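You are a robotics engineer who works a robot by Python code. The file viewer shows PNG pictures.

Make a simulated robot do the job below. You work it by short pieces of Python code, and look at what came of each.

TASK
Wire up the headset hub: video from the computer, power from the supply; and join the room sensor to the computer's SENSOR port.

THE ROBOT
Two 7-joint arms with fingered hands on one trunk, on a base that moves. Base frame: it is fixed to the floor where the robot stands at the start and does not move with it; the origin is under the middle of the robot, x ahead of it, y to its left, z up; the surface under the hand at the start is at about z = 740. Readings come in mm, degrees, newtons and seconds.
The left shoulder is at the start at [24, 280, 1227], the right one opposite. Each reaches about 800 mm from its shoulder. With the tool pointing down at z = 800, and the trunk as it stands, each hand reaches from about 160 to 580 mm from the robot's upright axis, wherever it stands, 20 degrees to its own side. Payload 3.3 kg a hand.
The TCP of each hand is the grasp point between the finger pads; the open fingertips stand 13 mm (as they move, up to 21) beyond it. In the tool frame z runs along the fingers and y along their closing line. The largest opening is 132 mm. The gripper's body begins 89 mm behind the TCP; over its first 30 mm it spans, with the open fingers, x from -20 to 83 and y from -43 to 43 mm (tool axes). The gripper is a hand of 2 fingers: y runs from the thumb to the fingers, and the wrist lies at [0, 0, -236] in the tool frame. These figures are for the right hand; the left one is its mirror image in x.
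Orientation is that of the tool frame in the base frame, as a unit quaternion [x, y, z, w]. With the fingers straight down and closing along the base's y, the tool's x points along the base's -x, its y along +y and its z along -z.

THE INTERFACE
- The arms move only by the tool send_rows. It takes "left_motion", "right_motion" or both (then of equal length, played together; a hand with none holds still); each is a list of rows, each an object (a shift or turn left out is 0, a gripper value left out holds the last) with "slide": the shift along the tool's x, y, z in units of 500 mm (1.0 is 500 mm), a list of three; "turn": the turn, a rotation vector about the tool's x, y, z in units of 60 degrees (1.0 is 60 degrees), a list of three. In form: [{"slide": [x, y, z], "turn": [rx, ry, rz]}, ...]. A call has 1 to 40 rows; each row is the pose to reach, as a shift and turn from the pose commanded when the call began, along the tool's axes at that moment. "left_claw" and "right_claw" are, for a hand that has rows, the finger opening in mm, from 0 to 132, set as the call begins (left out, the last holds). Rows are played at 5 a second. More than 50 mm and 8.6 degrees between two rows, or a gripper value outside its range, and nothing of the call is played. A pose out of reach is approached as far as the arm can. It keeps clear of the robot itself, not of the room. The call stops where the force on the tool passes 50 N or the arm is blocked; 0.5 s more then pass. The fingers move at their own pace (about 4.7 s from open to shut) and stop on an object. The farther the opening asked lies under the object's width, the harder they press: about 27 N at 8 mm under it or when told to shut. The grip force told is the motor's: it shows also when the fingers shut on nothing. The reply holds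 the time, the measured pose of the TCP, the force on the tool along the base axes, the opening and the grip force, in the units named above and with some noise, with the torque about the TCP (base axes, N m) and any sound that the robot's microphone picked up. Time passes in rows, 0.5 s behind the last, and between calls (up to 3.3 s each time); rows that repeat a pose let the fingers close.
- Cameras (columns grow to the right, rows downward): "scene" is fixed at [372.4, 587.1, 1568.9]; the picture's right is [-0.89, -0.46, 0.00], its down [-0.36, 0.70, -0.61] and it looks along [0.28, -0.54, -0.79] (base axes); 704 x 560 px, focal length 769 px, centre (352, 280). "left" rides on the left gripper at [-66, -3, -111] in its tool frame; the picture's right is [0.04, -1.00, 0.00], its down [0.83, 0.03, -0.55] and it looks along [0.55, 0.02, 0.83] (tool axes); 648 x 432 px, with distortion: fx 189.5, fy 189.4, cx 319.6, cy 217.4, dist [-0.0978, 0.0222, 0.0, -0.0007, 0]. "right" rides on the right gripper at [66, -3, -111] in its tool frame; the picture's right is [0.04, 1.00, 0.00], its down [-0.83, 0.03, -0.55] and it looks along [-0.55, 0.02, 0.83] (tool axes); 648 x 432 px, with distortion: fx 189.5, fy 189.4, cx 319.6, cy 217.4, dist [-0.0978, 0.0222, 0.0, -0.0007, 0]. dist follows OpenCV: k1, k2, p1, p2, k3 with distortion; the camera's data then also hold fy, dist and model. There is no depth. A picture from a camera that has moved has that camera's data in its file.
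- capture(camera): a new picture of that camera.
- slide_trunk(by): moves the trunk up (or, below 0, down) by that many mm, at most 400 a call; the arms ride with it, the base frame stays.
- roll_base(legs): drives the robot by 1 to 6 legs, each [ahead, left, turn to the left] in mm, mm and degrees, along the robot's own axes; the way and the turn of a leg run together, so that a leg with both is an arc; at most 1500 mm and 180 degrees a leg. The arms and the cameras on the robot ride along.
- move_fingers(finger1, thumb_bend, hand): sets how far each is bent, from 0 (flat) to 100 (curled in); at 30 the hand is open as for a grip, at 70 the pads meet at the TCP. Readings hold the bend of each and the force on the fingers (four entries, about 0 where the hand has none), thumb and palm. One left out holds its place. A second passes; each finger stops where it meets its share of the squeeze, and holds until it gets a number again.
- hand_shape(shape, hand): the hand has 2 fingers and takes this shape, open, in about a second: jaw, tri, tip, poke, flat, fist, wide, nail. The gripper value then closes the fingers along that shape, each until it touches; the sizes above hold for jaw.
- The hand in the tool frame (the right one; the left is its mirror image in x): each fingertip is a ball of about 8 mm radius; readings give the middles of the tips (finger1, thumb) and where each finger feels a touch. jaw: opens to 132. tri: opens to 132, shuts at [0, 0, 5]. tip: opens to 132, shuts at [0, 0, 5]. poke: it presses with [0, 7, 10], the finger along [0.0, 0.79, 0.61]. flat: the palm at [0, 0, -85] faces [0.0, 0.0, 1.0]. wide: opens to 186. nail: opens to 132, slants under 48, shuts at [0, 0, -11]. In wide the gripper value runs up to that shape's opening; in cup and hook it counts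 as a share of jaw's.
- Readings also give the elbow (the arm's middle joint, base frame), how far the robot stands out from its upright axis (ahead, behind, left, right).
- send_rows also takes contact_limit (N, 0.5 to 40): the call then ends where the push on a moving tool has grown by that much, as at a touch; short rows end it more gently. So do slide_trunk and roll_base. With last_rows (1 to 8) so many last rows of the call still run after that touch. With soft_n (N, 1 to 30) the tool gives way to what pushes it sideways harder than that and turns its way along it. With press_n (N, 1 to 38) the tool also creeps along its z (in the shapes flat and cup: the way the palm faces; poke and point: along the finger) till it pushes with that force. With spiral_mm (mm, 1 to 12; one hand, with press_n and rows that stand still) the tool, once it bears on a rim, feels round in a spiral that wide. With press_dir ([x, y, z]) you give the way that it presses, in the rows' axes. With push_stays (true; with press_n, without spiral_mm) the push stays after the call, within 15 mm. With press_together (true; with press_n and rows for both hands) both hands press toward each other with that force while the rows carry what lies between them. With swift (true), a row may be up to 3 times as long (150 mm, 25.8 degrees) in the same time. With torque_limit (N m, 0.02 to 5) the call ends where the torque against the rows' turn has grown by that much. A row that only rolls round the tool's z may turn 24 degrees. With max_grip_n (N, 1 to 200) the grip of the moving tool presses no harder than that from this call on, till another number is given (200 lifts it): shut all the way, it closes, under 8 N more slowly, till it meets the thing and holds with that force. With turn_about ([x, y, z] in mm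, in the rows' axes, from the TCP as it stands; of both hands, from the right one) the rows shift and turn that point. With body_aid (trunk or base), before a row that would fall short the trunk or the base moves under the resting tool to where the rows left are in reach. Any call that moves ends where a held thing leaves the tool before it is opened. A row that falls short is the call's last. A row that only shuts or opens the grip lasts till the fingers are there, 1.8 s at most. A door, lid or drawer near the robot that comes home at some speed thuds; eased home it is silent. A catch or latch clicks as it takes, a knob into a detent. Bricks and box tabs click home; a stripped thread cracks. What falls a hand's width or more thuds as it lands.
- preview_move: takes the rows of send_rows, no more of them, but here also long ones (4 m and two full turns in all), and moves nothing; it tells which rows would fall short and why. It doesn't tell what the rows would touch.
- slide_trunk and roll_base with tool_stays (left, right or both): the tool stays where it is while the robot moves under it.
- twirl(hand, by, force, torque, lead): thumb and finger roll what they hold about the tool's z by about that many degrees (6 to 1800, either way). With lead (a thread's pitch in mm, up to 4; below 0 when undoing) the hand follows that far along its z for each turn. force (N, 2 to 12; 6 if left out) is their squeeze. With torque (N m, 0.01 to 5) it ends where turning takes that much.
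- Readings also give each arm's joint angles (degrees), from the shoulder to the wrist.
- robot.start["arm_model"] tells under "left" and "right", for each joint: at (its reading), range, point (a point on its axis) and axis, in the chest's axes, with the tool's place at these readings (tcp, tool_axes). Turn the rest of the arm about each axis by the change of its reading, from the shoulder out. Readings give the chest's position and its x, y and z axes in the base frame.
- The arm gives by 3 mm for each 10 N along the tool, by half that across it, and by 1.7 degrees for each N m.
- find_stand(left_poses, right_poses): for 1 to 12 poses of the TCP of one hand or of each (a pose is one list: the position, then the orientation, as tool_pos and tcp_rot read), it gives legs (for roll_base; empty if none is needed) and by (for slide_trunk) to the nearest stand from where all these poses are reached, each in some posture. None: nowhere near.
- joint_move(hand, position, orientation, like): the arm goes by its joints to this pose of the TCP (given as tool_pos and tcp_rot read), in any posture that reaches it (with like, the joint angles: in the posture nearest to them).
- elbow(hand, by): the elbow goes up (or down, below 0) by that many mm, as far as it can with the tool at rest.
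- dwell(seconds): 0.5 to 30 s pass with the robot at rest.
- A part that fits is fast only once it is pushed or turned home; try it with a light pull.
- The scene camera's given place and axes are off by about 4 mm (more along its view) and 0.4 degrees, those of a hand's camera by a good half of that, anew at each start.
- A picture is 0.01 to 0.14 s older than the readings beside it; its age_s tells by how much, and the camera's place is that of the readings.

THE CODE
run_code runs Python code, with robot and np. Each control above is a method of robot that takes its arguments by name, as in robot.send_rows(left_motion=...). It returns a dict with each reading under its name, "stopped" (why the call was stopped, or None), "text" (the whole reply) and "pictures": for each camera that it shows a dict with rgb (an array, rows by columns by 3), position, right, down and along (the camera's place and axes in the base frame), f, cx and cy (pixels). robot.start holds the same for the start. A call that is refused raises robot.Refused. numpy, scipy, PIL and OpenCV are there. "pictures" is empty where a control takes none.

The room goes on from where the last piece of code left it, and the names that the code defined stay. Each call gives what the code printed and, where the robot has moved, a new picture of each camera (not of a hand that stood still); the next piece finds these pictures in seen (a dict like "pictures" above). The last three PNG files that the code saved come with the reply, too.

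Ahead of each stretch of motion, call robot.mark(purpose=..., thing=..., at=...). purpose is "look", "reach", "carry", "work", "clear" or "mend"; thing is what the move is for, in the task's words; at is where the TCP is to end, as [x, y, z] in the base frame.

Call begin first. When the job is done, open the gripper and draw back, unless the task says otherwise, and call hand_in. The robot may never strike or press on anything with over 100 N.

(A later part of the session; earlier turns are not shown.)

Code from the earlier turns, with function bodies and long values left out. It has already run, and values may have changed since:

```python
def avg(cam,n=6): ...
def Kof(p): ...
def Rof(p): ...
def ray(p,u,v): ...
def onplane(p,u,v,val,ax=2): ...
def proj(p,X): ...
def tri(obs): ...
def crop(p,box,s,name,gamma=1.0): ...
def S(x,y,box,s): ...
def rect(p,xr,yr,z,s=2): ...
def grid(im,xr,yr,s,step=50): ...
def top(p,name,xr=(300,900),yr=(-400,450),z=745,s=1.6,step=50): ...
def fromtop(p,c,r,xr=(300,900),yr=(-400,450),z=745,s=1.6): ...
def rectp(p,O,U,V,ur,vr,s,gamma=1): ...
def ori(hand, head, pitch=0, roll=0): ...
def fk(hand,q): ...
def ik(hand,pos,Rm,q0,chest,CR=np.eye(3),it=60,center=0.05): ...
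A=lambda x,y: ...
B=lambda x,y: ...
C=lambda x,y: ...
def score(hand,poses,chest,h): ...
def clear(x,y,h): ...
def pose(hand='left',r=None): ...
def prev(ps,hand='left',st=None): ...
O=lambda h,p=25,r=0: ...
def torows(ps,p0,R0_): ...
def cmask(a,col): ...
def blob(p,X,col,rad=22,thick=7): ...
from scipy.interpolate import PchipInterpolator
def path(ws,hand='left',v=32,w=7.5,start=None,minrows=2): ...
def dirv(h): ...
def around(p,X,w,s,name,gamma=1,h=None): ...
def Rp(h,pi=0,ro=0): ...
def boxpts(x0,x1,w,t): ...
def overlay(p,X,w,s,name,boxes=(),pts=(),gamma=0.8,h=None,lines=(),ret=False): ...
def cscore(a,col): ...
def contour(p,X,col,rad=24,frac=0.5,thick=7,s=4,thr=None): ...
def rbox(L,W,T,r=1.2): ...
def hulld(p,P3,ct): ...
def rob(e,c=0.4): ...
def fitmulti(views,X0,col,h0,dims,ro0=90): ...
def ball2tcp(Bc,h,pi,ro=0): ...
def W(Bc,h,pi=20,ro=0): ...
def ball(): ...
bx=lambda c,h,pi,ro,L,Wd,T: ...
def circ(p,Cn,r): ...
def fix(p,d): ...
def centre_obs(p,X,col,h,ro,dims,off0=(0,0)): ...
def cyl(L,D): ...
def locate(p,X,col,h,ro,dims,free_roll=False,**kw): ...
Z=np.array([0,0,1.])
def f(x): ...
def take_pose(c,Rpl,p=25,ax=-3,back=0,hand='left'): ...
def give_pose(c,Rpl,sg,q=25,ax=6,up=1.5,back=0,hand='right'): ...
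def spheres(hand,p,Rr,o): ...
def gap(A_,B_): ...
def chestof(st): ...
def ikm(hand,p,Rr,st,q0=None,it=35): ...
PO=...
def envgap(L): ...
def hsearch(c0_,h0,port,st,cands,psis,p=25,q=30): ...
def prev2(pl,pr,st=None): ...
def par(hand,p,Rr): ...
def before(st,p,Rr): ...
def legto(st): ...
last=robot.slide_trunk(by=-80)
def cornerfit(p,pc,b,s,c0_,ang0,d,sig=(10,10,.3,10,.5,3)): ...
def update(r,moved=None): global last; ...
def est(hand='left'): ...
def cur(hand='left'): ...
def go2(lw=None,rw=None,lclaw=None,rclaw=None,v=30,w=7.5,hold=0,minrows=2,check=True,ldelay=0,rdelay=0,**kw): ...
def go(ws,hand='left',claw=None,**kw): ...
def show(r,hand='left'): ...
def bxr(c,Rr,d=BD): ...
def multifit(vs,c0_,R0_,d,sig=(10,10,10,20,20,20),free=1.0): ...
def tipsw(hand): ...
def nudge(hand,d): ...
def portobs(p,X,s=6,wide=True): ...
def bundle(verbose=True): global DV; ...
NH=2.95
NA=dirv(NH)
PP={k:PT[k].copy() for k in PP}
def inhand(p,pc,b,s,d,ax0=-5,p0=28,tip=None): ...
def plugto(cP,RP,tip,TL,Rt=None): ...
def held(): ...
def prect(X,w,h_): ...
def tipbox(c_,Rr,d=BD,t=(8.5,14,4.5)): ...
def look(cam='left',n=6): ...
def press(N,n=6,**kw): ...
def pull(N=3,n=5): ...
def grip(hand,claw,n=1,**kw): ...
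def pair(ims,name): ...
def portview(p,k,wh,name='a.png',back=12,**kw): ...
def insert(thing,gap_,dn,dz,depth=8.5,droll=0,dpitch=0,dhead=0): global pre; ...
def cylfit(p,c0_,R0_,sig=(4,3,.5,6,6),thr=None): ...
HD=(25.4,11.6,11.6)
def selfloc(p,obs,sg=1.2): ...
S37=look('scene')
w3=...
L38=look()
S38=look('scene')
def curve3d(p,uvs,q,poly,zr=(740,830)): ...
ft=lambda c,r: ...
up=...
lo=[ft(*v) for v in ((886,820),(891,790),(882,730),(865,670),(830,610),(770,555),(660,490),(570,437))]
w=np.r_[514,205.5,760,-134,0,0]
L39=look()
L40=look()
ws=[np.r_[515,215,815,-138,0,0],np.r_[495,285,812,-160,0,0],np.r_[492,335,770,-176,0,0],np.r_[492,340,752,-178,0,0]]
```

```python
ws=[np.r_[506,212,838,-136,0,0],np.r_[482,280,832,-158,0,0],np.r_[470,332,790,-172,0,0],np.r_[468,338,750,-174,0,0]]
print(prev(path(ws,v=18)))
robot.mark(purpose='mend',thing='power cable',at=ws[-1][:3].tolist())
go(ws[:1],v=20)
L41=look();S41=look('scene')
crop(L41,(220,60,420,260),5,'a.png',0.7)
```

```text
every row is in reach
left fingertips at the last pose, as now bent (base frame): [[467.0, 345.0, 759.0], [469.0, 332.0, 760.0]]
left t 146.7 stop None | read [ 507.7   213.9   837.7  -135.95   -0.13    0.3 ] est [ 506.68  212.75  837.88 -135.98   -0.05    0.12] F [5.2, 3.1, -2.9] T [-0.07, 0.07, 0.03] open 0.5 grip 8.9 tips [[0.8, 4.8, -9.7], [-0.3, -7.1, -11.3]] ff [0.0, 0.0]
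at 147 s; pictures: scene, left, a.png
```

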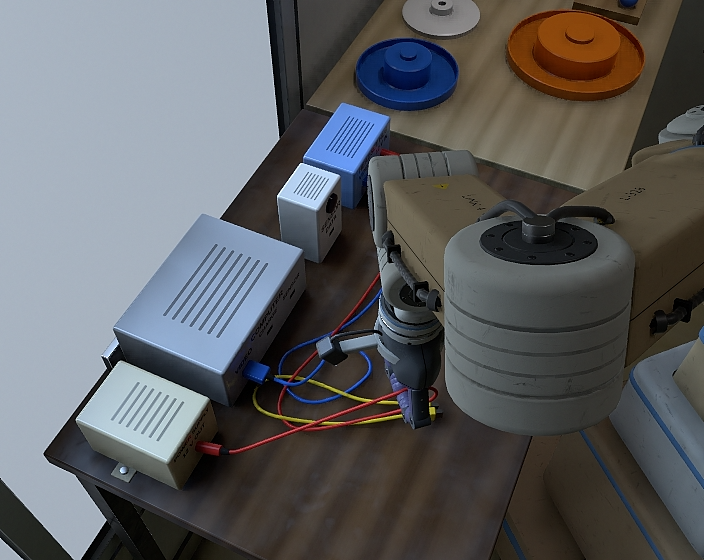

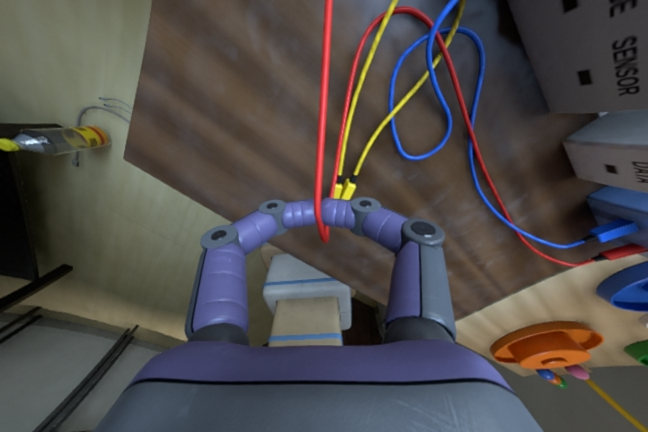

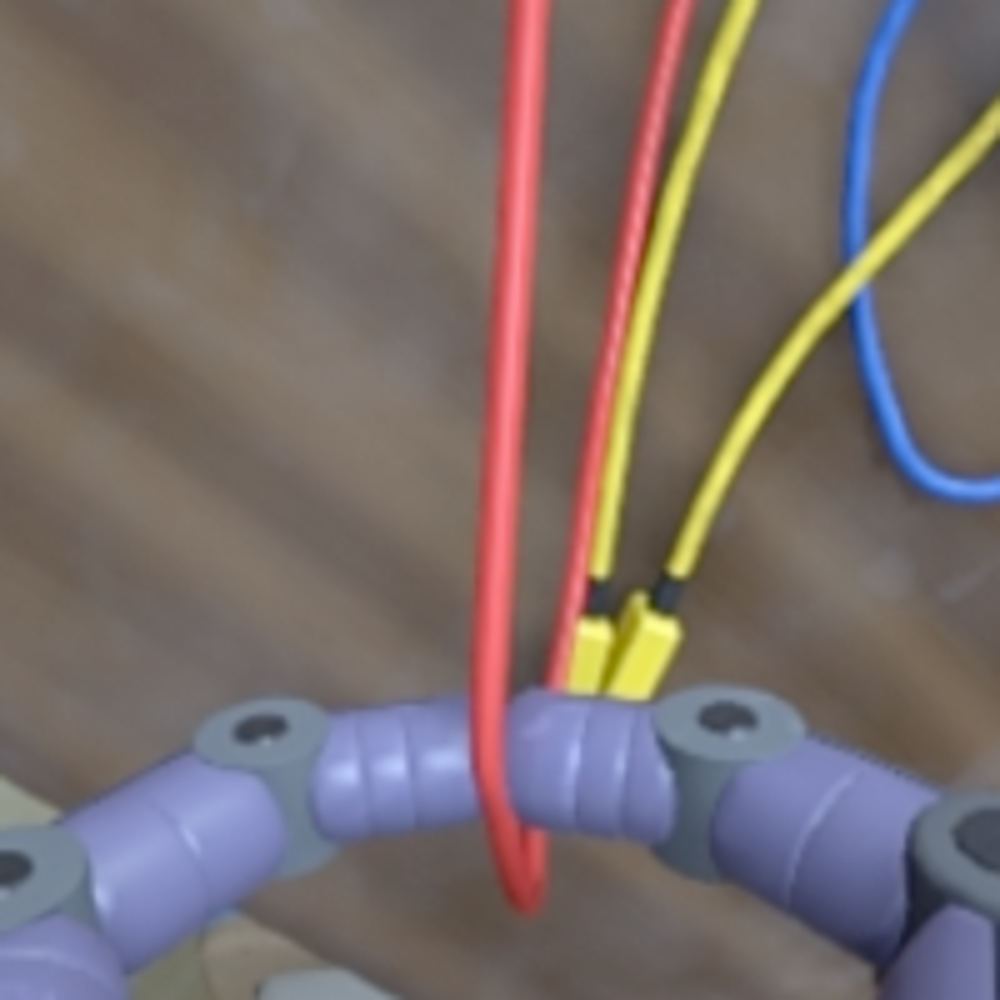

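```python
ws=[np.r_[508,265,832,-152,0,0],np.r_[490,328,792,-171,0,0],np.r_[484,336,750,-174,0,0]]
robot.mark(purpose='mend',thing='power cable',at=ws[-1][:3].tolist())
go(ws,v=18)
L42=look();S42=look('scene')
pair([overlay(p,PP['ps']-15*NA,20,12,'',[bxr(PP['ps']-12.7*NA,Rp(NH),HD)],h=18,gamma=.6,ret=True) for p in (S38,S41,S42)],'a.png')
```

```text
left t 149.6 stop None | read [ 482.2   336.8   749.9  -173.93    0.11   -0.12] est [ 482.82  336.52  749.93 -173.95    0.07   -0.08] F [-0.2, -0.1, 0.0] T [0.01, -0.01, 0.0] open 0.5 grip 7.6 tips [[0.8, 4.8, -9.7], [-0.3, -7.1, -11.3]] ff [0.0, 0.1]
at 150 s; pictures: scene, left, a.png
```

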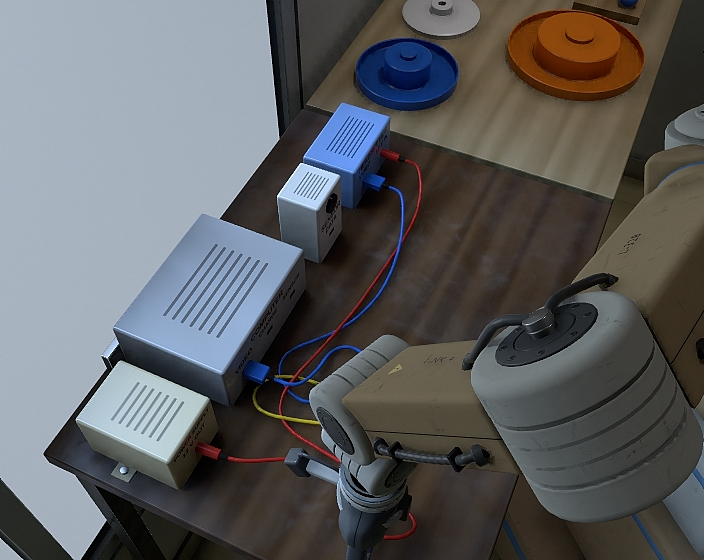

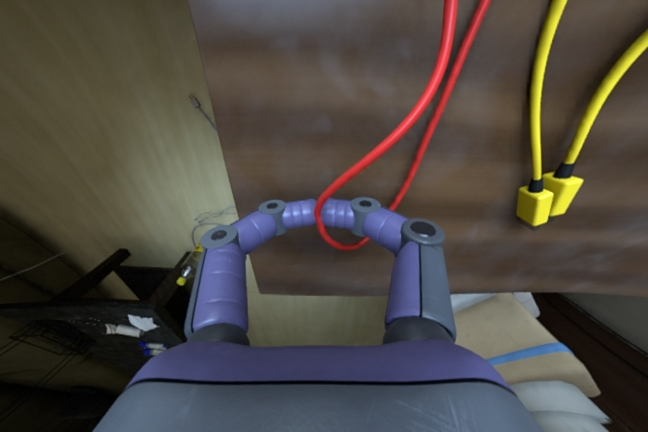

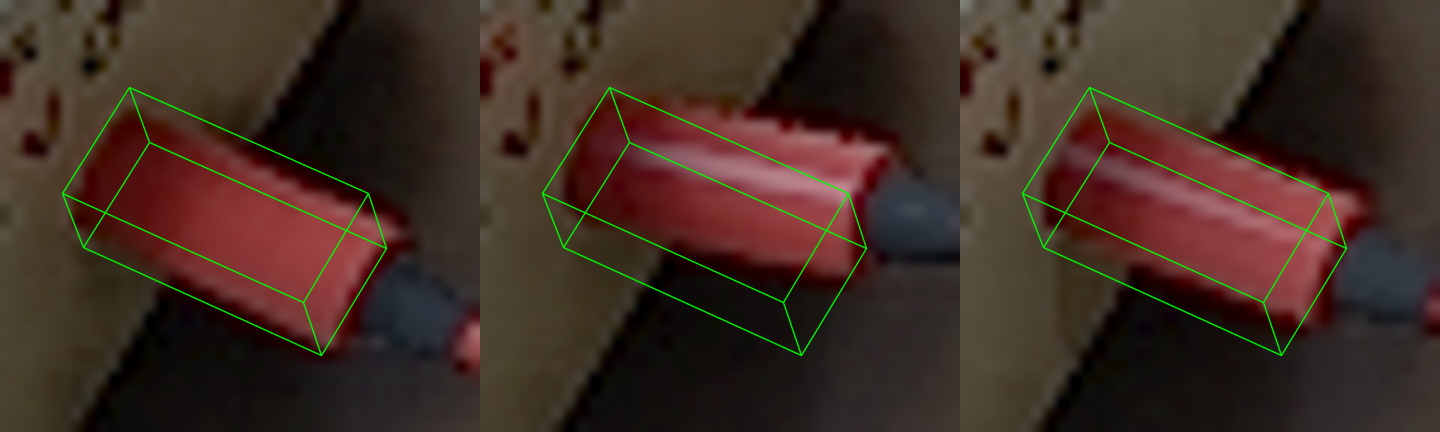

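```python
ws=[nudge('left',42*Z+5*NA),np.r_[540,337,806,-176,0,0],np.r_[618,338,800,-177,0,0]]
robot.mark(purpose='mend',thing='power cable plug',at=ws[-1][:3].tolist())
go(ws,claw=22,ldelay=5,v=20,max_grip_n=200)
L43=look();S43=look('scene')
overlay(L43,PP['ps']-15*NA,50,10,'a.png',[bxr(PP['ps']-12.7*NA,Rp(NH),HD)],h=45,gamma=.6)
overlay(L43,PP['ps']-15*NA,50,10,'b.png',h=45,gamma=.6)
pair([overlay(p,PP['ps']-15*NA,20,12,'',[bxr(PP['ps']-12.7*NA,Rp(NH),HD)],h=18,gamma=.6,ret=True) for p in (S38,S42,S43)],'c.png')
```

```text
left t 154.0 stop None | read [ 620.1   338.5   799.8  -177.25    0.23    0.22] est [ 619.3   338.31  799.88 -177.15    0.14    0.14] F [-0.9, -1.0, 0.0] T [-0.01, 0.02, -0.01] open 21.4 grip 0.1 tips [[-0.8, 18.6, -11.0], [-0.8, -19.7, -11.9]] ff [0.1, 0.0]
a.png (263, 53, 363, 143) 10
b.png (263, 53, 363, 143) 10
at 154 s; pictures: scene, left, a.png, b.png, c.png
```

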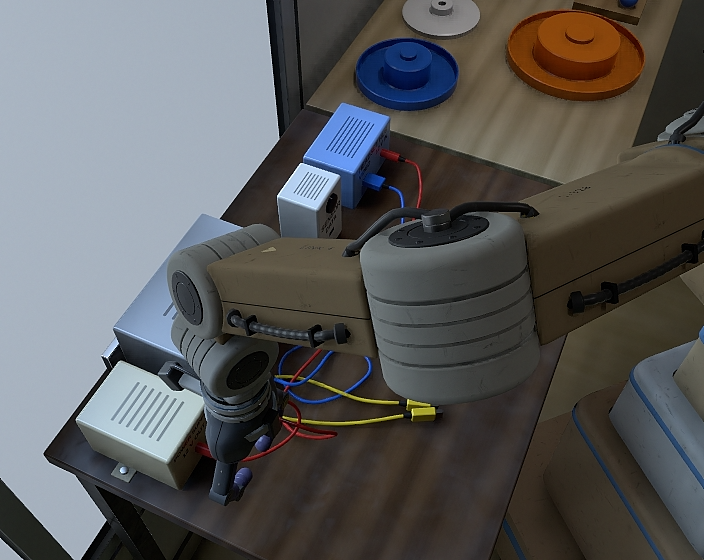

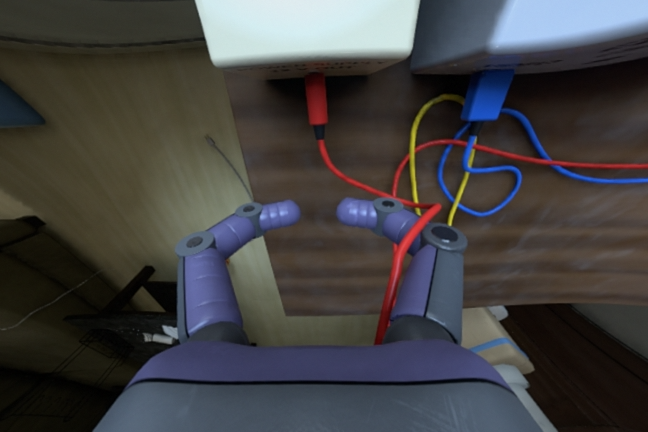

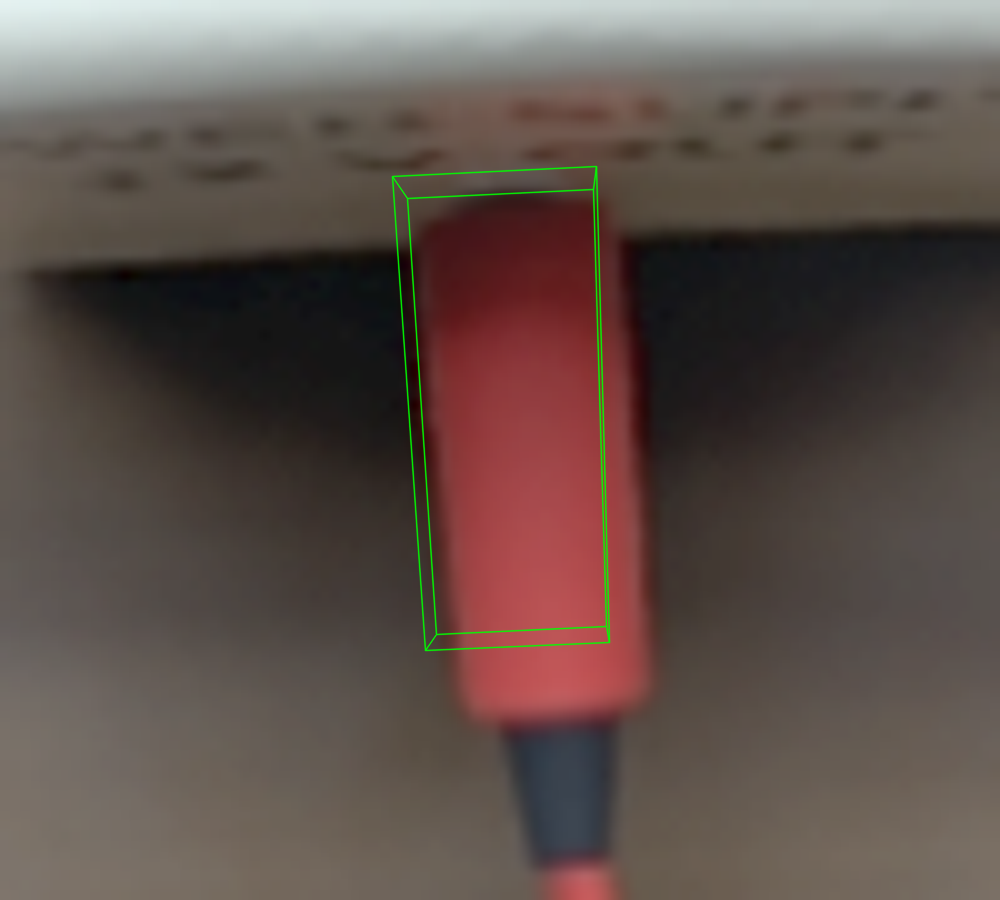

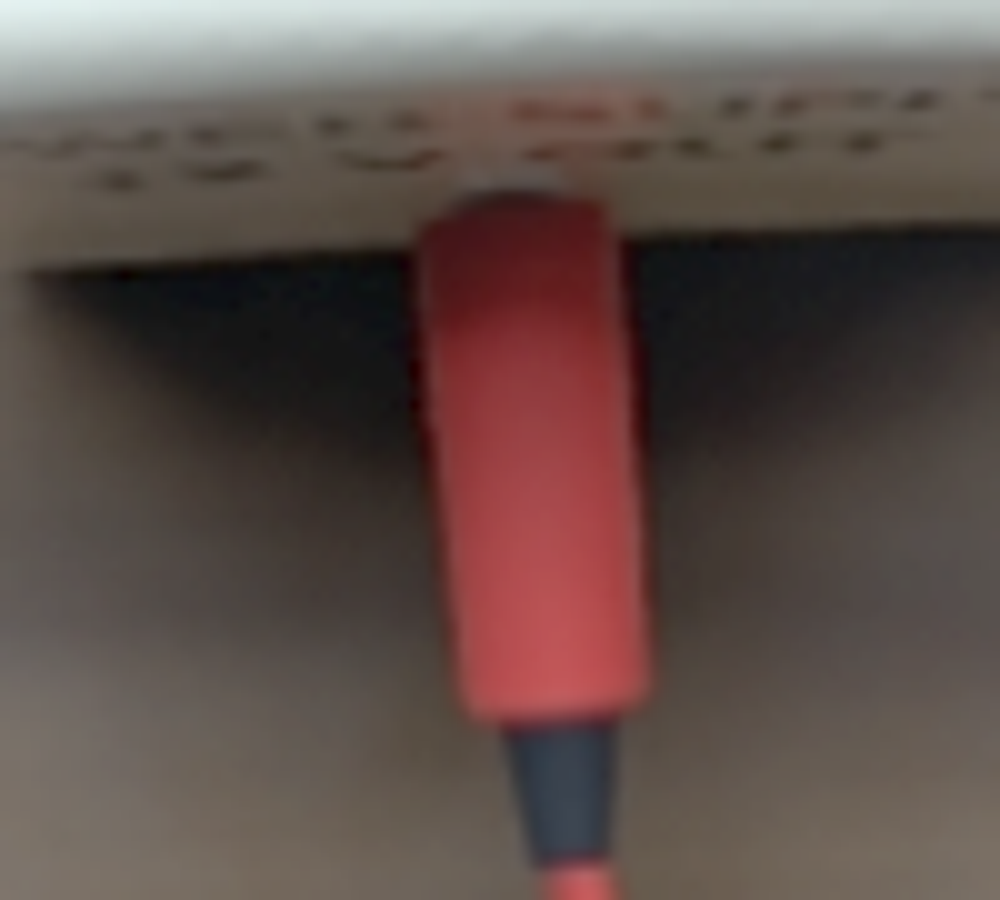

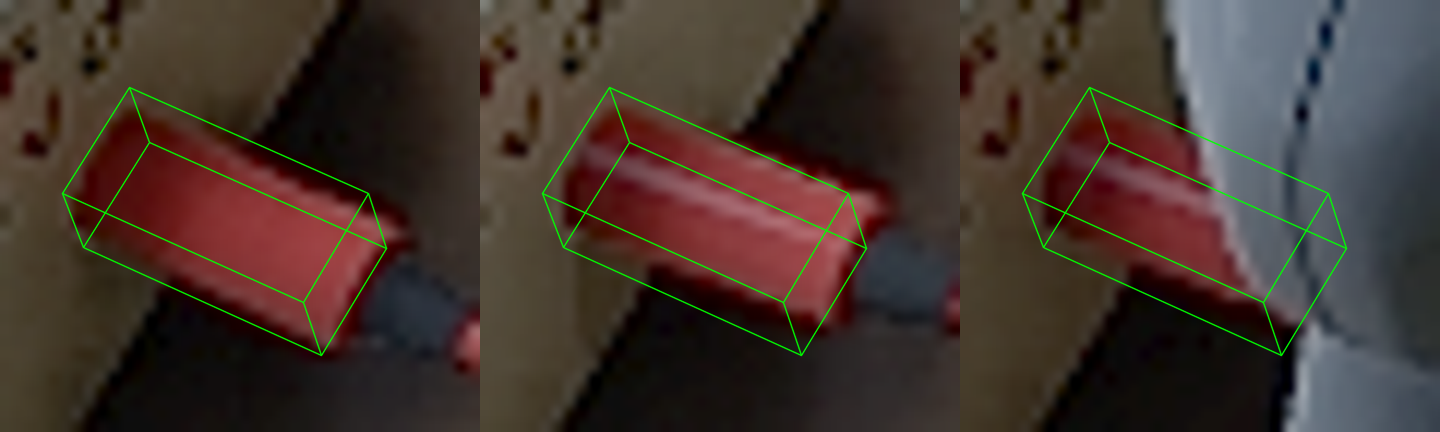

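```python
R43=look('right')
crop(L43,(300,110,540,360),4.5,'a.png',0.6)
crop(S43,(190,370,350,510),8,'b.png',0.6)
overlay(R43,[600,320,810],30,20,'c.png',h=25,gamma=0.6)
```

```text
c.png (382, 253, 442, 303) 20
at 154 s; pictures: a.png, b.png, c.png
```

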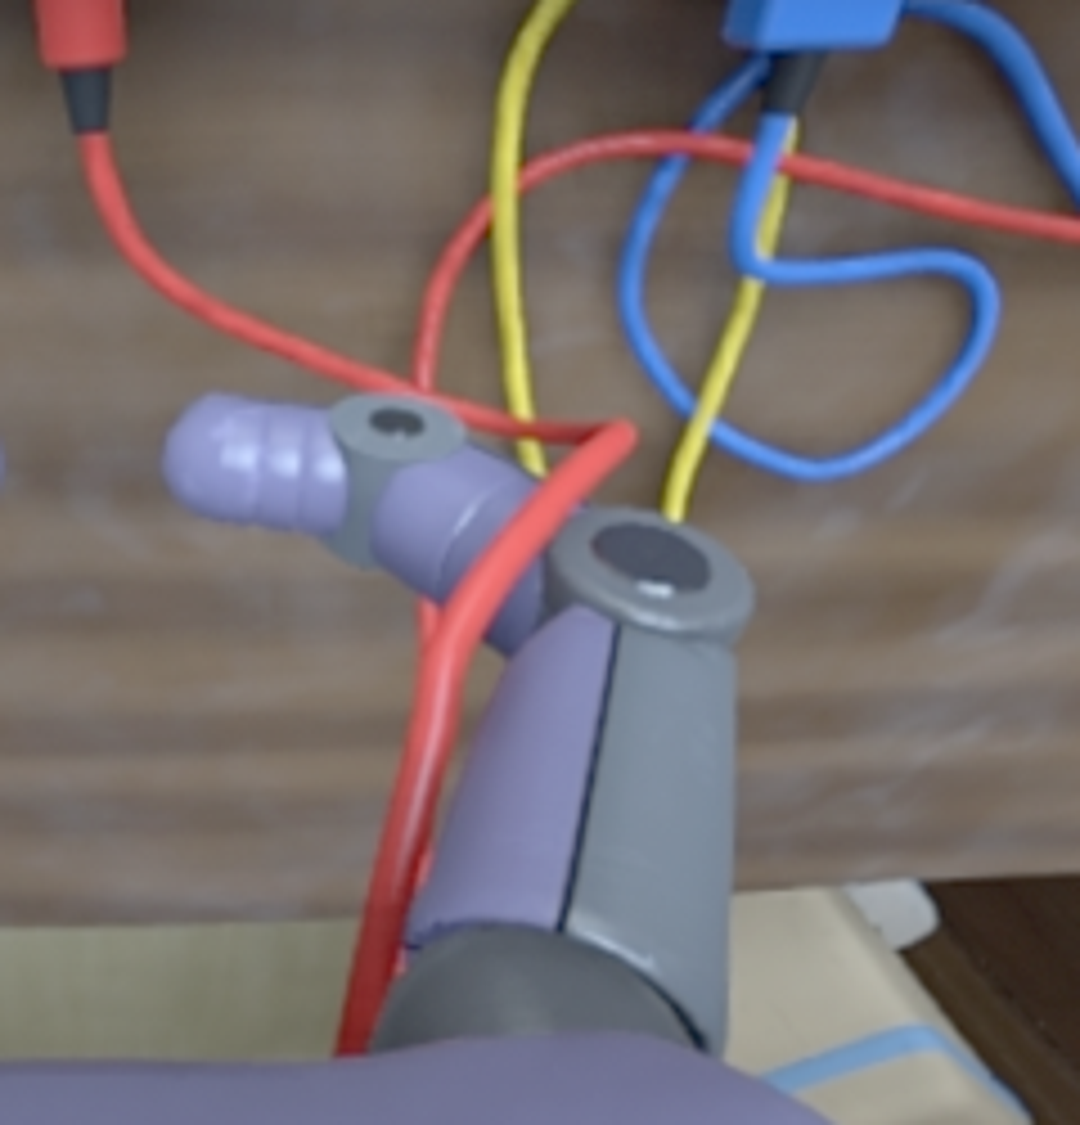

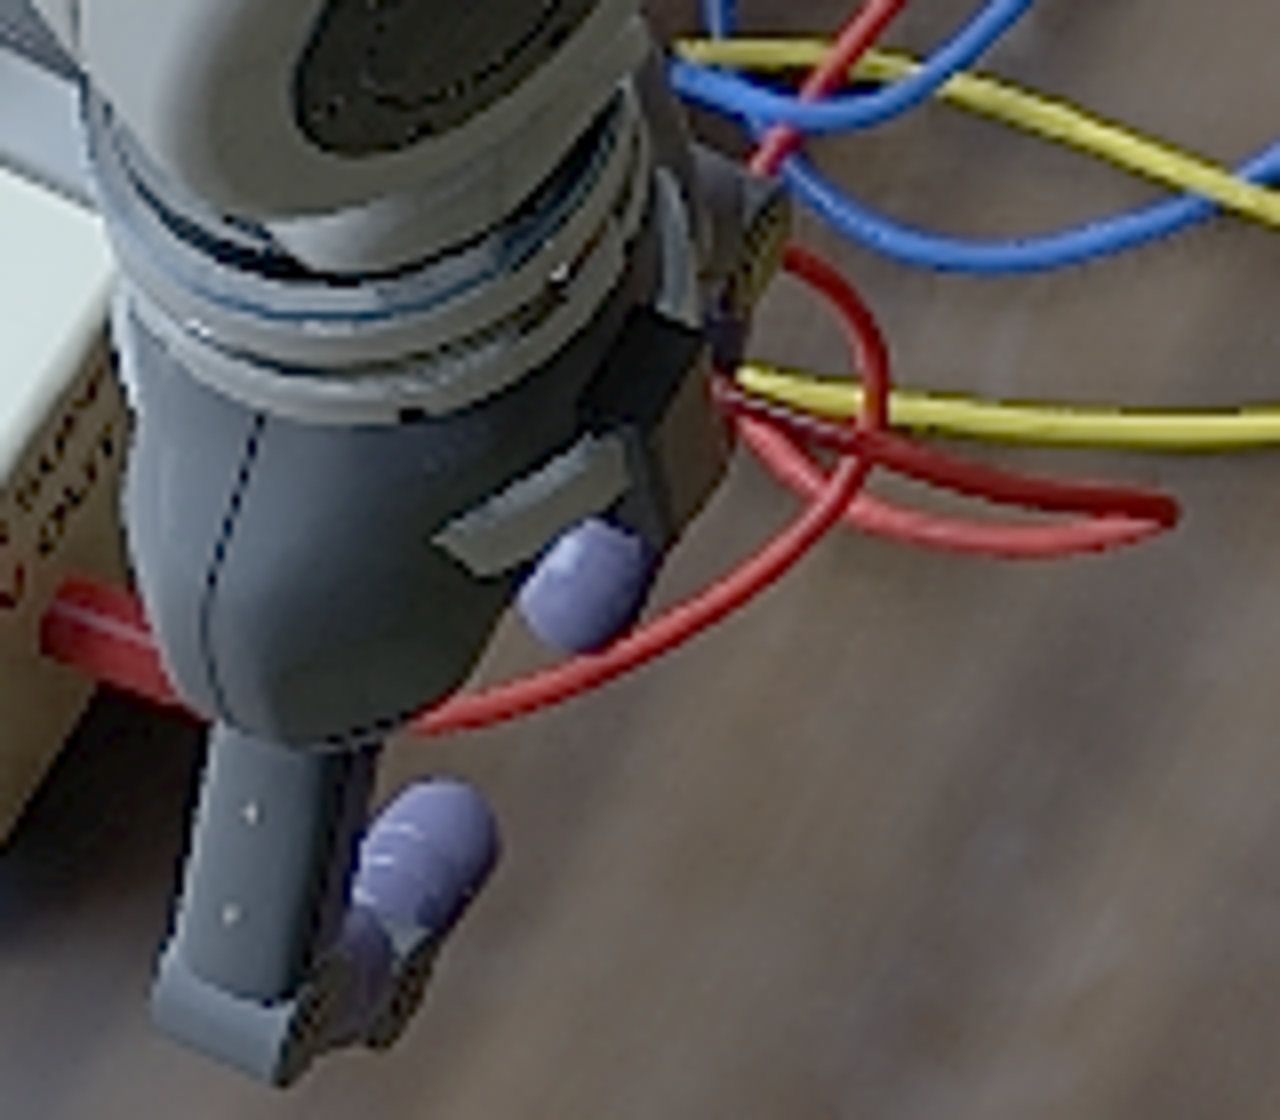

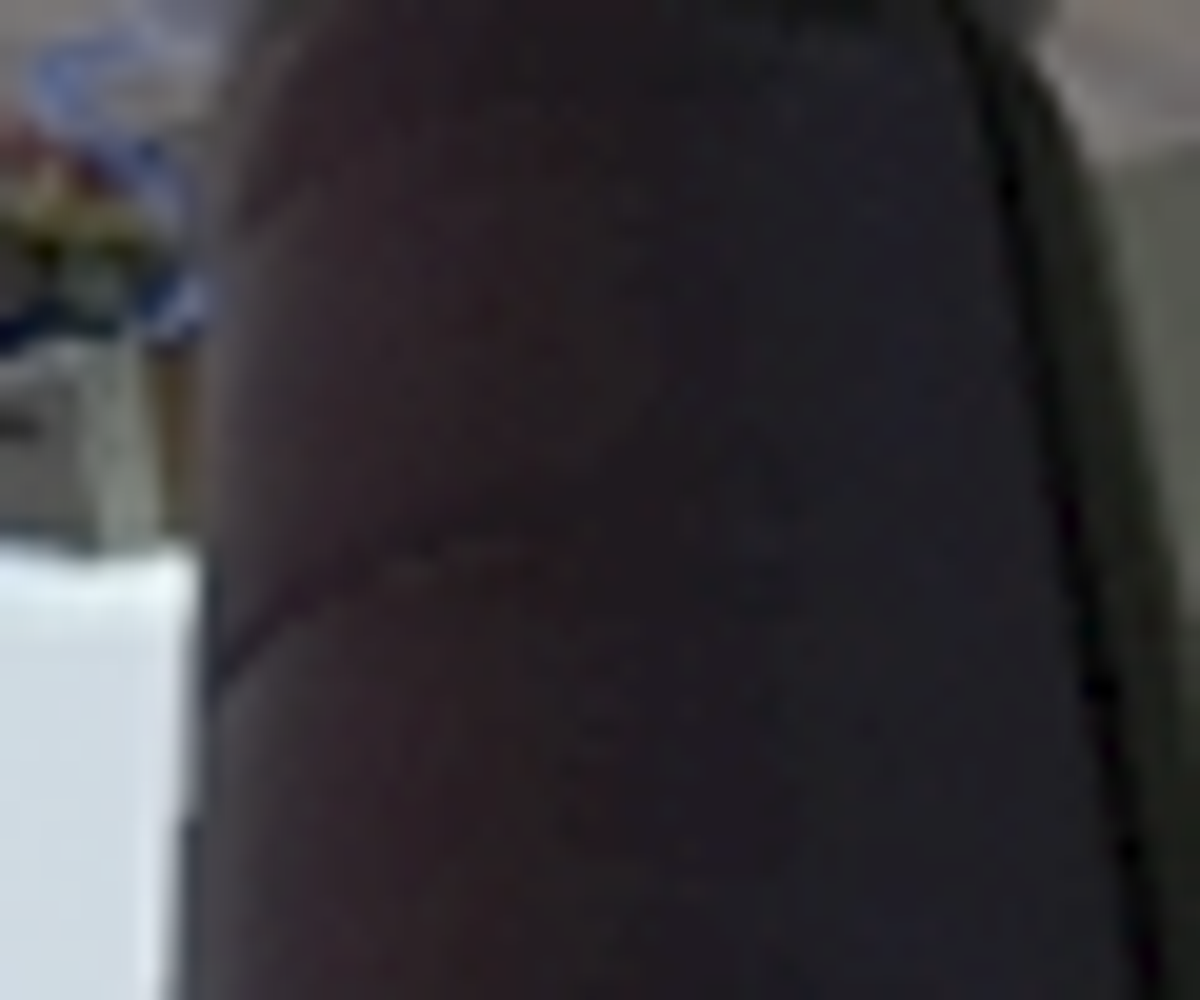

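```python
ws=[np.r_[530,372,785,-172,0,0],np.r_[452,404,764,-165,0,0]]
up_=np.r_[448,398,850,-155,0,0]
print(prev(path(ws+[up_],v=14)))
robot.mark(purpose='mend',thing='power cable',at=ws[-1][:3].tolist())
go(ws,claw=132,v=11)
L44=look();S44=look('scene')
```

```text
every row is in reach
left fingertips at the last pose, as now bent (base frame): [[438.0, 414.0, 860.0], [454.0, 378.0, 861.0]]
left t 158.2 stop None | read [ 450.8   403.3   763.2  -164.83   -0.11    0.02] est [ 451.18  403.52  763.45 -164.88   -0.08    0.01] F [-0.2, 0.4, -0.9] T [-0.02, 0.01, 0.03] open 132.1 grip 0.0 tips [[0.4, 73.9, 6.0], [0.4, -73.8, 5.3]] ff [0.0, 0.0]
at 158 s; pictures: scene, left
```

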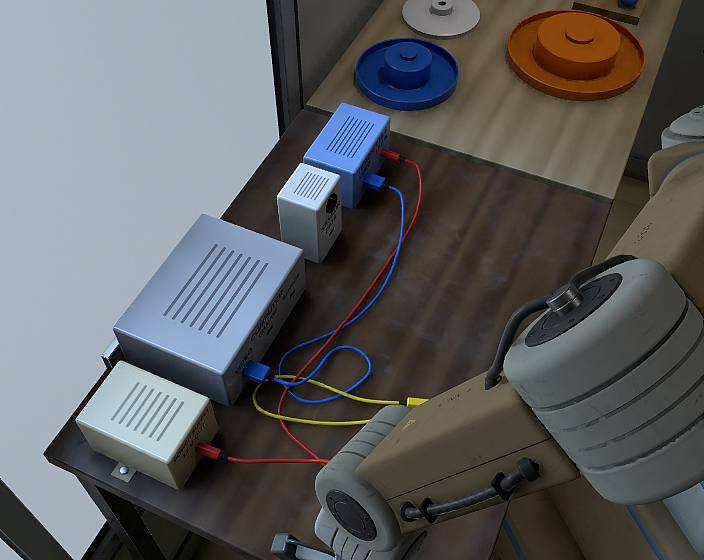

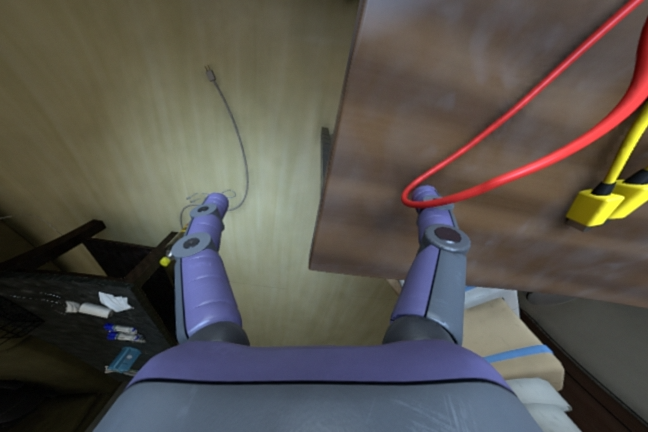

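```python
def clear(x,y,h):
    c,s=np.cos(np.radians(h)),np.sin(np.radians(h));d=[]
    for lx,ly in ((408,-244),(376,345),(412,-300)):
        u=abs((lx-x)*c+(ly-y)*s);v=abs(-(lx-x)*s+(ly-y)*c)
        d.append(np.hypot(max(u-165,0),max(v-165,0))-100-20)
    ext=max(abs(np.cos(np.radians(h-3)))+abs(np.sin(np.radians(h-3))),1)*130+25
    d.append(378-0.05*y-x-ext)
    return round(min(d))
res=[]
for h in (-25,-20,-15,-10,-5,0):
  for y in (20,40,60,80,100,120):
    x=max([0]+[xx for xx in range(60,220,5) if clear(xx,y,h)>=28])
    if not x: continue
    for z in (-80,-130):
        st=[x,y,h,z];sc={}
        for q in (22,30):
            sc['Y2_%d'%q]=ikm('right',*give_pose(np.array([495,177,749.]),Rp(-147,0,90),1,q),st,[75,0,-100,60,-50,-20,40])[1]
        sc['Y1']=ikm('right',*give_pose(np.array([518,130,749.]),Rp(-152,0,90),1,30),st,[75,0,-100,60,-50,-20,40])[1]
        for k in ('pcs','sed'): sc[k]=ikm('left',PO[k],O(3,30),st)[1]
        res.append((min(max(sc['Y2_22'],sc['Y2_30']),sc['Y1'],sc['sed']),st,sc))
for r in sorted(res,key=lambda r:-r[0])[:12]: print(r)
st=sorted(res,key=lambda r:-r[0])[0][1]
print(ikm('right',*give_pose(np.array([495,177,749.]),Rp(-147,0,90),1,30),st,[75,0,-100,60,-50,-20,40]))
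print(last['right_joint angles'],last['left_joint angles'])
```

```text
(2, [155, 80, -15, -80], {'Y2_22': -93, 'Y2_30': 2, 'Y1': 7, 'pcs': 19, 'sed': 11})
(2, [165, 60, -10, -80], {'Y2_22': -92, 'Y2_30': 2, 'Y1': 6, 'pcs': 20, 'sed': 10})
(2, [150, 40, -5, -80], {'Y2_22': -90, 'Y2_30': 2, 'Y1': 6, 'pcs': 20, 'sed': 8})
(1, [135, 100, -20, -80], {'Y2_22': -112, 'Y2_30': 1, 'Y1': 6, 'pcs': 19, 'sed': 7})
(1, [100, 100, -15, -130], {'Y2_22': -95, 'Y2_30': 1, 'Y1': 7, 'pcs': 19, 'sed': 2})
(1, [115, 80, -10, -130], {'Y2_22': -70, 'Y2_30': 1, 'Y1': 7, 'pcs': 19, 'sed': 4})
(1, [155, 40, 0, -80], {'Y2_22': -38, 'Y2_30': 4, 'Y1': 8, 'pcs': 20, 'sed': 1})
(0, [135, 60, -5, -80], {'Y2_22': -36, 'Y2_30': 5, 'Y1': 10, 'pcs': 19, 'sed': 0})
(0, [135, 60, -5, -130], {'Y2_22': -59, 'Y2_30': 0, 'Y1': 6, 'pcs': 19, 'sed': 3})
(0, [130, 20, 0, -80], {'Y2_22': -82, 'Y2_30': 2, 'Y1': 7, 'pcs': 23, 'sed': 0})
(-6, [155, 40, -10, -80], {'Y2_22': -143, 'Y2_30': -6, 'Y1': 4, 'pcs': 21, 'sed': 13})
(-7, [115, 80, -10, -80], {'Y2_22': -53, 'Y2_30': 4, 'Y1': 10, 'pcs': 19, 'sed': -7})
(array([ 49.02, -20.82, -77.66,  73.59, -62.46, -61.64,  12.52]), 2, array([ 331.26, -125.16,  976.21]))
[112.7, 35.1, -121.6, 108.5, -36.2, 13.2, -4.0] [58.1, 133.3, -121.6, 106.3, -29.5, 8.6, -153.0]
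at 158 s; pictures: none, as the robot has not moved
```

```python
for st in ([155,80,-15,-80],[165,60,-10,-80],[165,55,-15,-80],[155,20,-15,-80],[150,-20,-20,-80]):
    print(st,clear(*st[:3]),'sed',[ikm('left',PO['sed'],O(3,p),st)[1] for p in (28,34)])
    for c_,hh in (([495,177],-147),([510,152],-138),([530,128],-128),([518,130],-150),([540,110],-130)):
        print('    ',c_,hh,[ikm('right',*give_pose(np.r_[c_,749.],Rp(hh,0,90),1,q),st,[75,0,-100,60,-50,-20,40])[1] for q in (30,38,45)])
print([envgap(spheres('right',*give_pose(np.array([495,177,749.]),Rp(-147,0,90),1,q),9)[-3:]) for q in (30,38,45)])
crop(L44,(500,120,648,260),7,'a.png',0.7)
crop(L42,(480,130,620,260),7,'b.png',0.7)
```

```text
[155, 80, -15, -80] 28 sed [7, 14]
     [495, 177] -147 [2, 10, 14]
     [510, 152] -138 [8, 16, 21]
     [530, 128] -128 [14, 21, 26]
     [518, 130] -150 [8, 15, 20]
     [540, 110] -130 [16, 23, 28]
[165, 60, -10, -80] 29 sed [10, 12]
     [495, 177] -147 [2, 10, 14]
     [510, 152] -138 [8, 16, 21]
     [530, 128] -128 [15, 22, 28]
     [518, 130] -150 [7, 15, 20]
     [540, 110] -130 [18, 25, 30]
[165, 55, -15, -80] 21 sed [13, 12]
     [495, 177] -147 [-12, 6, 10]
     [510, 152] -138 [4, 12, 17]
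     [530, 128] -128 [10, 17, 23]
     [518, 130] -150 [4, 12, 16]
     [540, 110] -130 [12, 19, 25]
[155, 20, -15, -80] 30 sed [17, 15]
     [495, 177] -147 [-107, 0, 4]
     [510, 152] -138 [-38, 5, 11]
     [530, 128] -128 [2, 10, 16]
     [518, 130] -150 [-19, 6, 10]
     [540, 110] -130 [5, 12, 18]
[150, -20, -20, -80] 34 sed [19, 17]
     [495, 177] -147 [-266, -185, -125]
     [510, 152] -138 [-209, -105, -18]
     [530, 128] -128 [-177, -56, 3]
     [518, 130] -150 [-184, -90, -18]
     [540, 110] -130 [-146, -16, 5]
[np.float64(58.48522628062369), np.float64(40.249739484606266), np.float64(23.3908729652602)]
at 158 s; pictures: a.png, b.png
```

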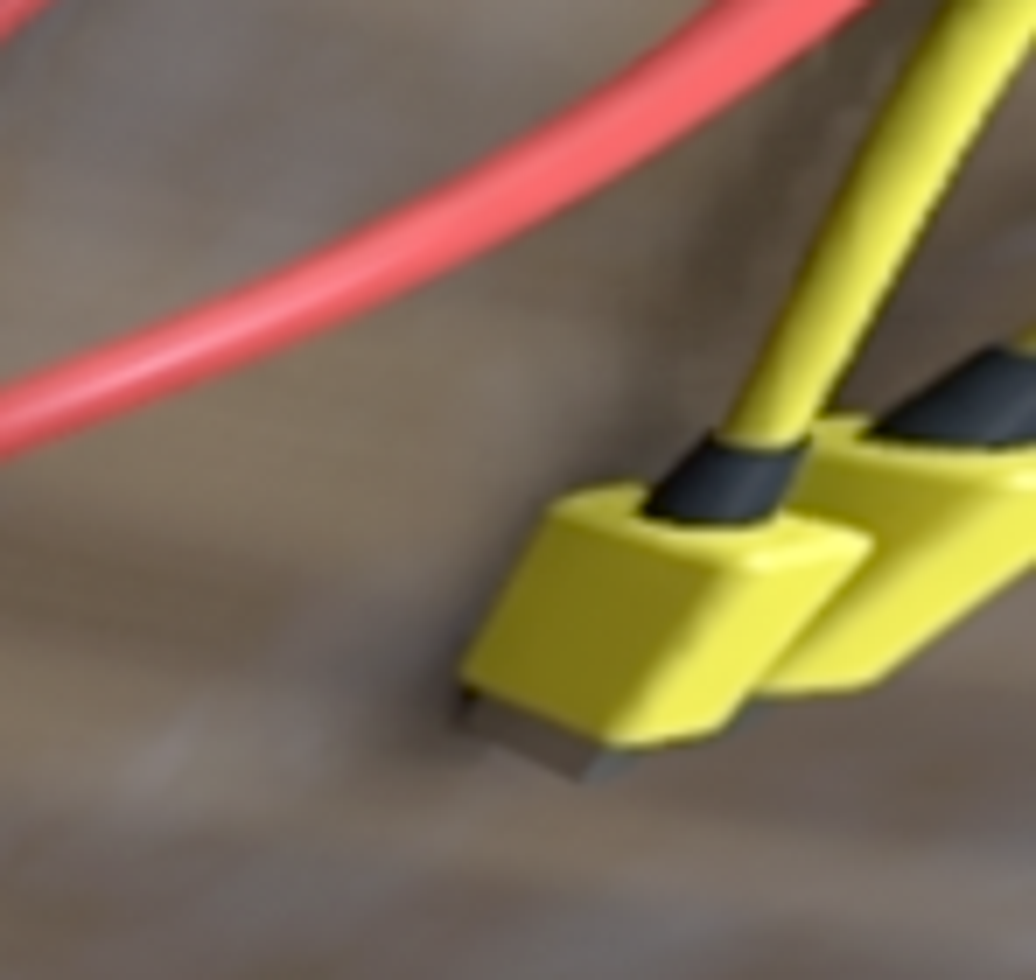

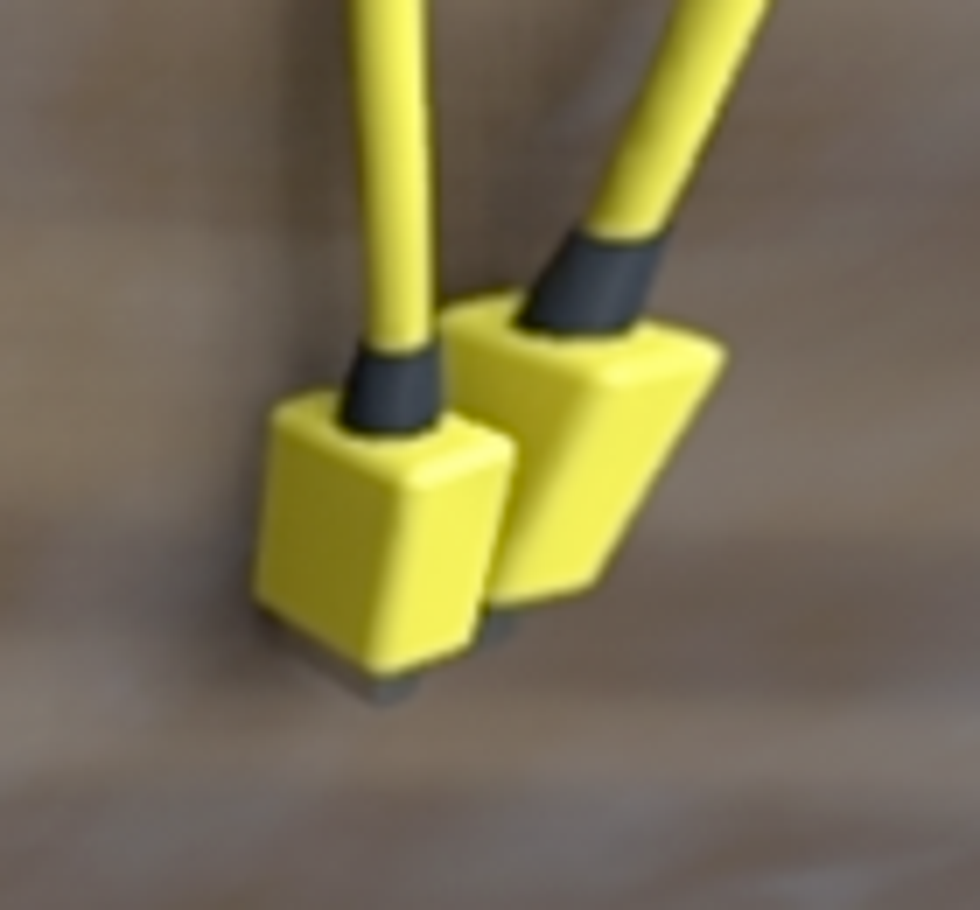

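```python
def thumb_at(X,h): return np.r_[np.array(X)-O(h,0).apply([0,-75,5]),h,0,0]
w3=thumb_at([531,189,785],-108)
ws=[nudge('left',[-8,0,70]),np.r_[450,300,850,-135,0,0],w3]
print(w3,prev(path(ws,v=22)+[(thumb_at([531,189,751],-108)[:3],O(-108,0)),(thumb_at([545,140,751],-108)[:3],O(-108,0))]))
robot.mark(purpose='mend',thing='sensor cable plug',at=w3[:3].tolist())
go(ws,v=22)
L45=look();S45=look('scene')
YD=(26.5,18,9.5)
overlay(L45,[520,185,750],70,8,'a.png',[bx([494,177,749],-147,0,90,*YD)],pts=[[531,189,750],[531,189,785]],h=55,lines=[np.array([[531,189,750]])+8.5*np.array([dirv(t) for t in range(0,361,20)])])
```

```text
[ 459.67  212.18  790.   -108.      0.      0.  ] every row is in reach
left fingertips at the last pose, as now bent (base frame): [[404.0, 186.0, 750.0], [544.0, 140.0, 751.0]]
left t 161.5 stop None | read [ 460.8   210.2   788.6  -108.07    0.07    0.09] est [ 460.54  210.65  788.92 -108.06    0.05    0.07] F [0.5, 0.8, 0.6] T [0.0, 0.01, 0.0] open 132.1 grip 0.0 tips [[0.4, 73.9, 6.0], [0.4, -73.8, 5.3]] ff [0.1, 0.0]
a.png (322, 130, 462, 240) 8
at 162 s; pictures: scene, left, a.png
```

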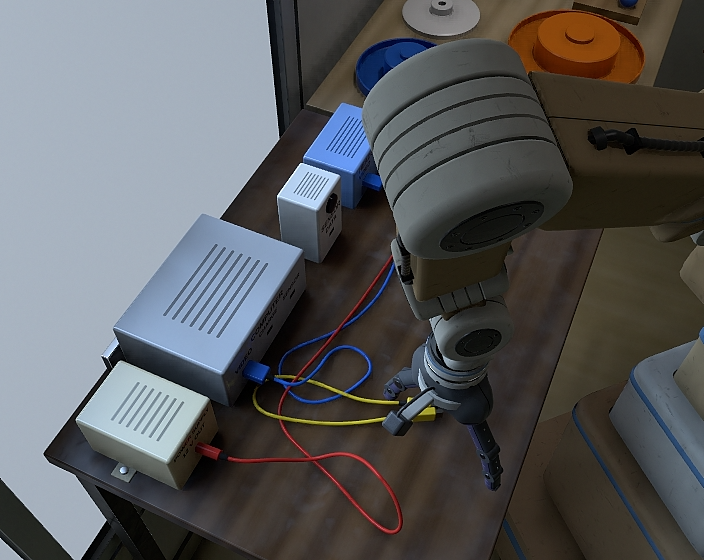

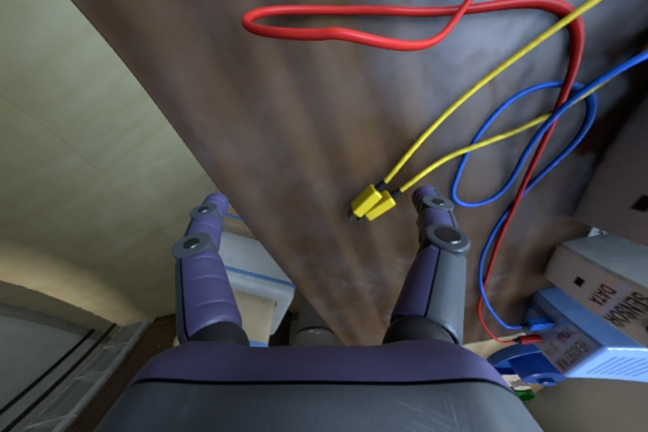

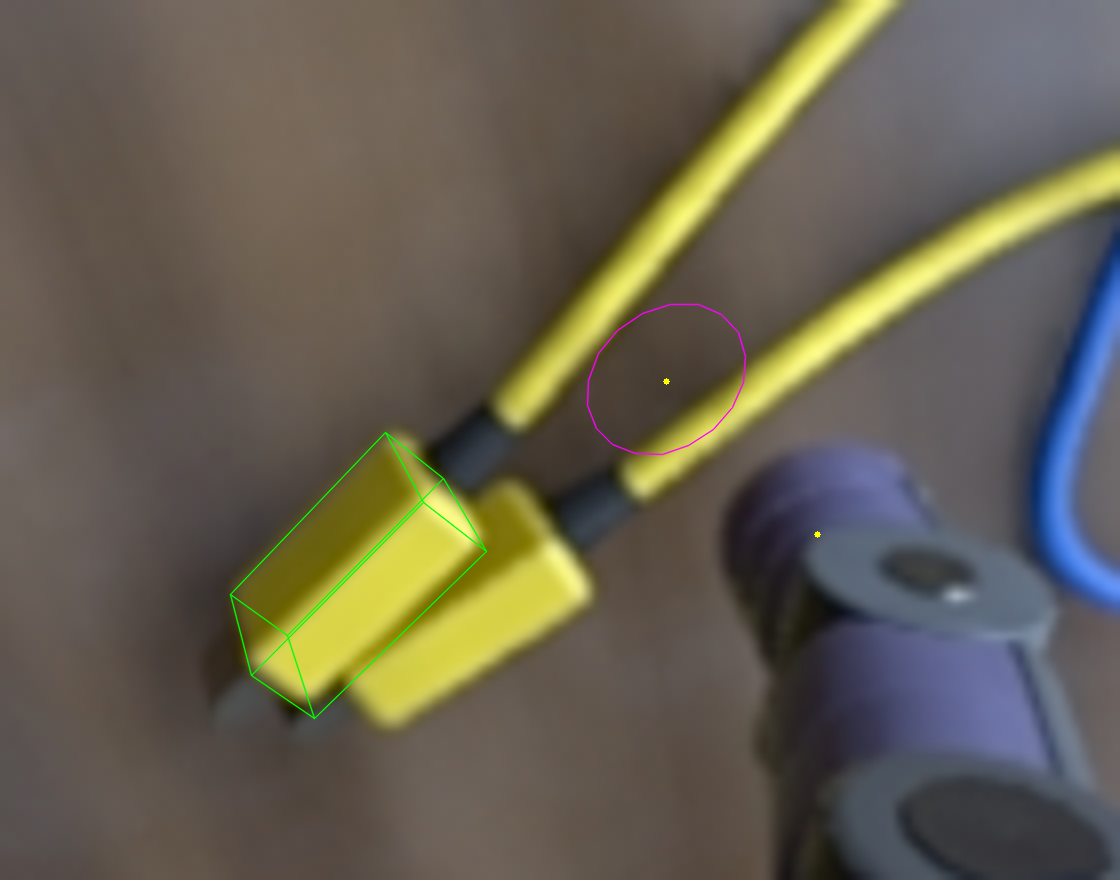

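```python
ws=[thumb_at([537,194,762],-108),thumb_at([537,193.5,750.3],-108),thumb_at([534,178,749.8],-108),thumb_at([540,152,749.8],-108),thumb_at([546,137,749.8],-108)]
robot.mark(purpose='mend',thing='sensor cable plug',at=ws[-1][:3].tolist())
go(ws,v=9)
L46=look();S46=look('scene');print(last['left_joint angles'],last['left_elbow'])
overlay(L46,[515,150,750],70,8,'a.png',h=55)
```

```text
left t 164.4 stop None | read [ 473.5   161.2   755.8  -108.14   -0.25    0.04] est [ 474.09  160.68  755.29 -108.07   -0.12    0.02] F [-0.4, 0.2, 0.1] T [0.0, -0.03, 0.01] open 132.1 grip 0.1 tips [[0.4, 73.9, 6.0], [0.4, -73.8, 5.3]] ff [0.0, 0.0]
[15.0, 107.7, -68.0, 142.5, -38.0, -26.3, -40.3] [494.2, 300.2, 1211.3]
a.png (308, 139, 448, 249) 8
at 165 s; pictures: scene, left, a.png
```

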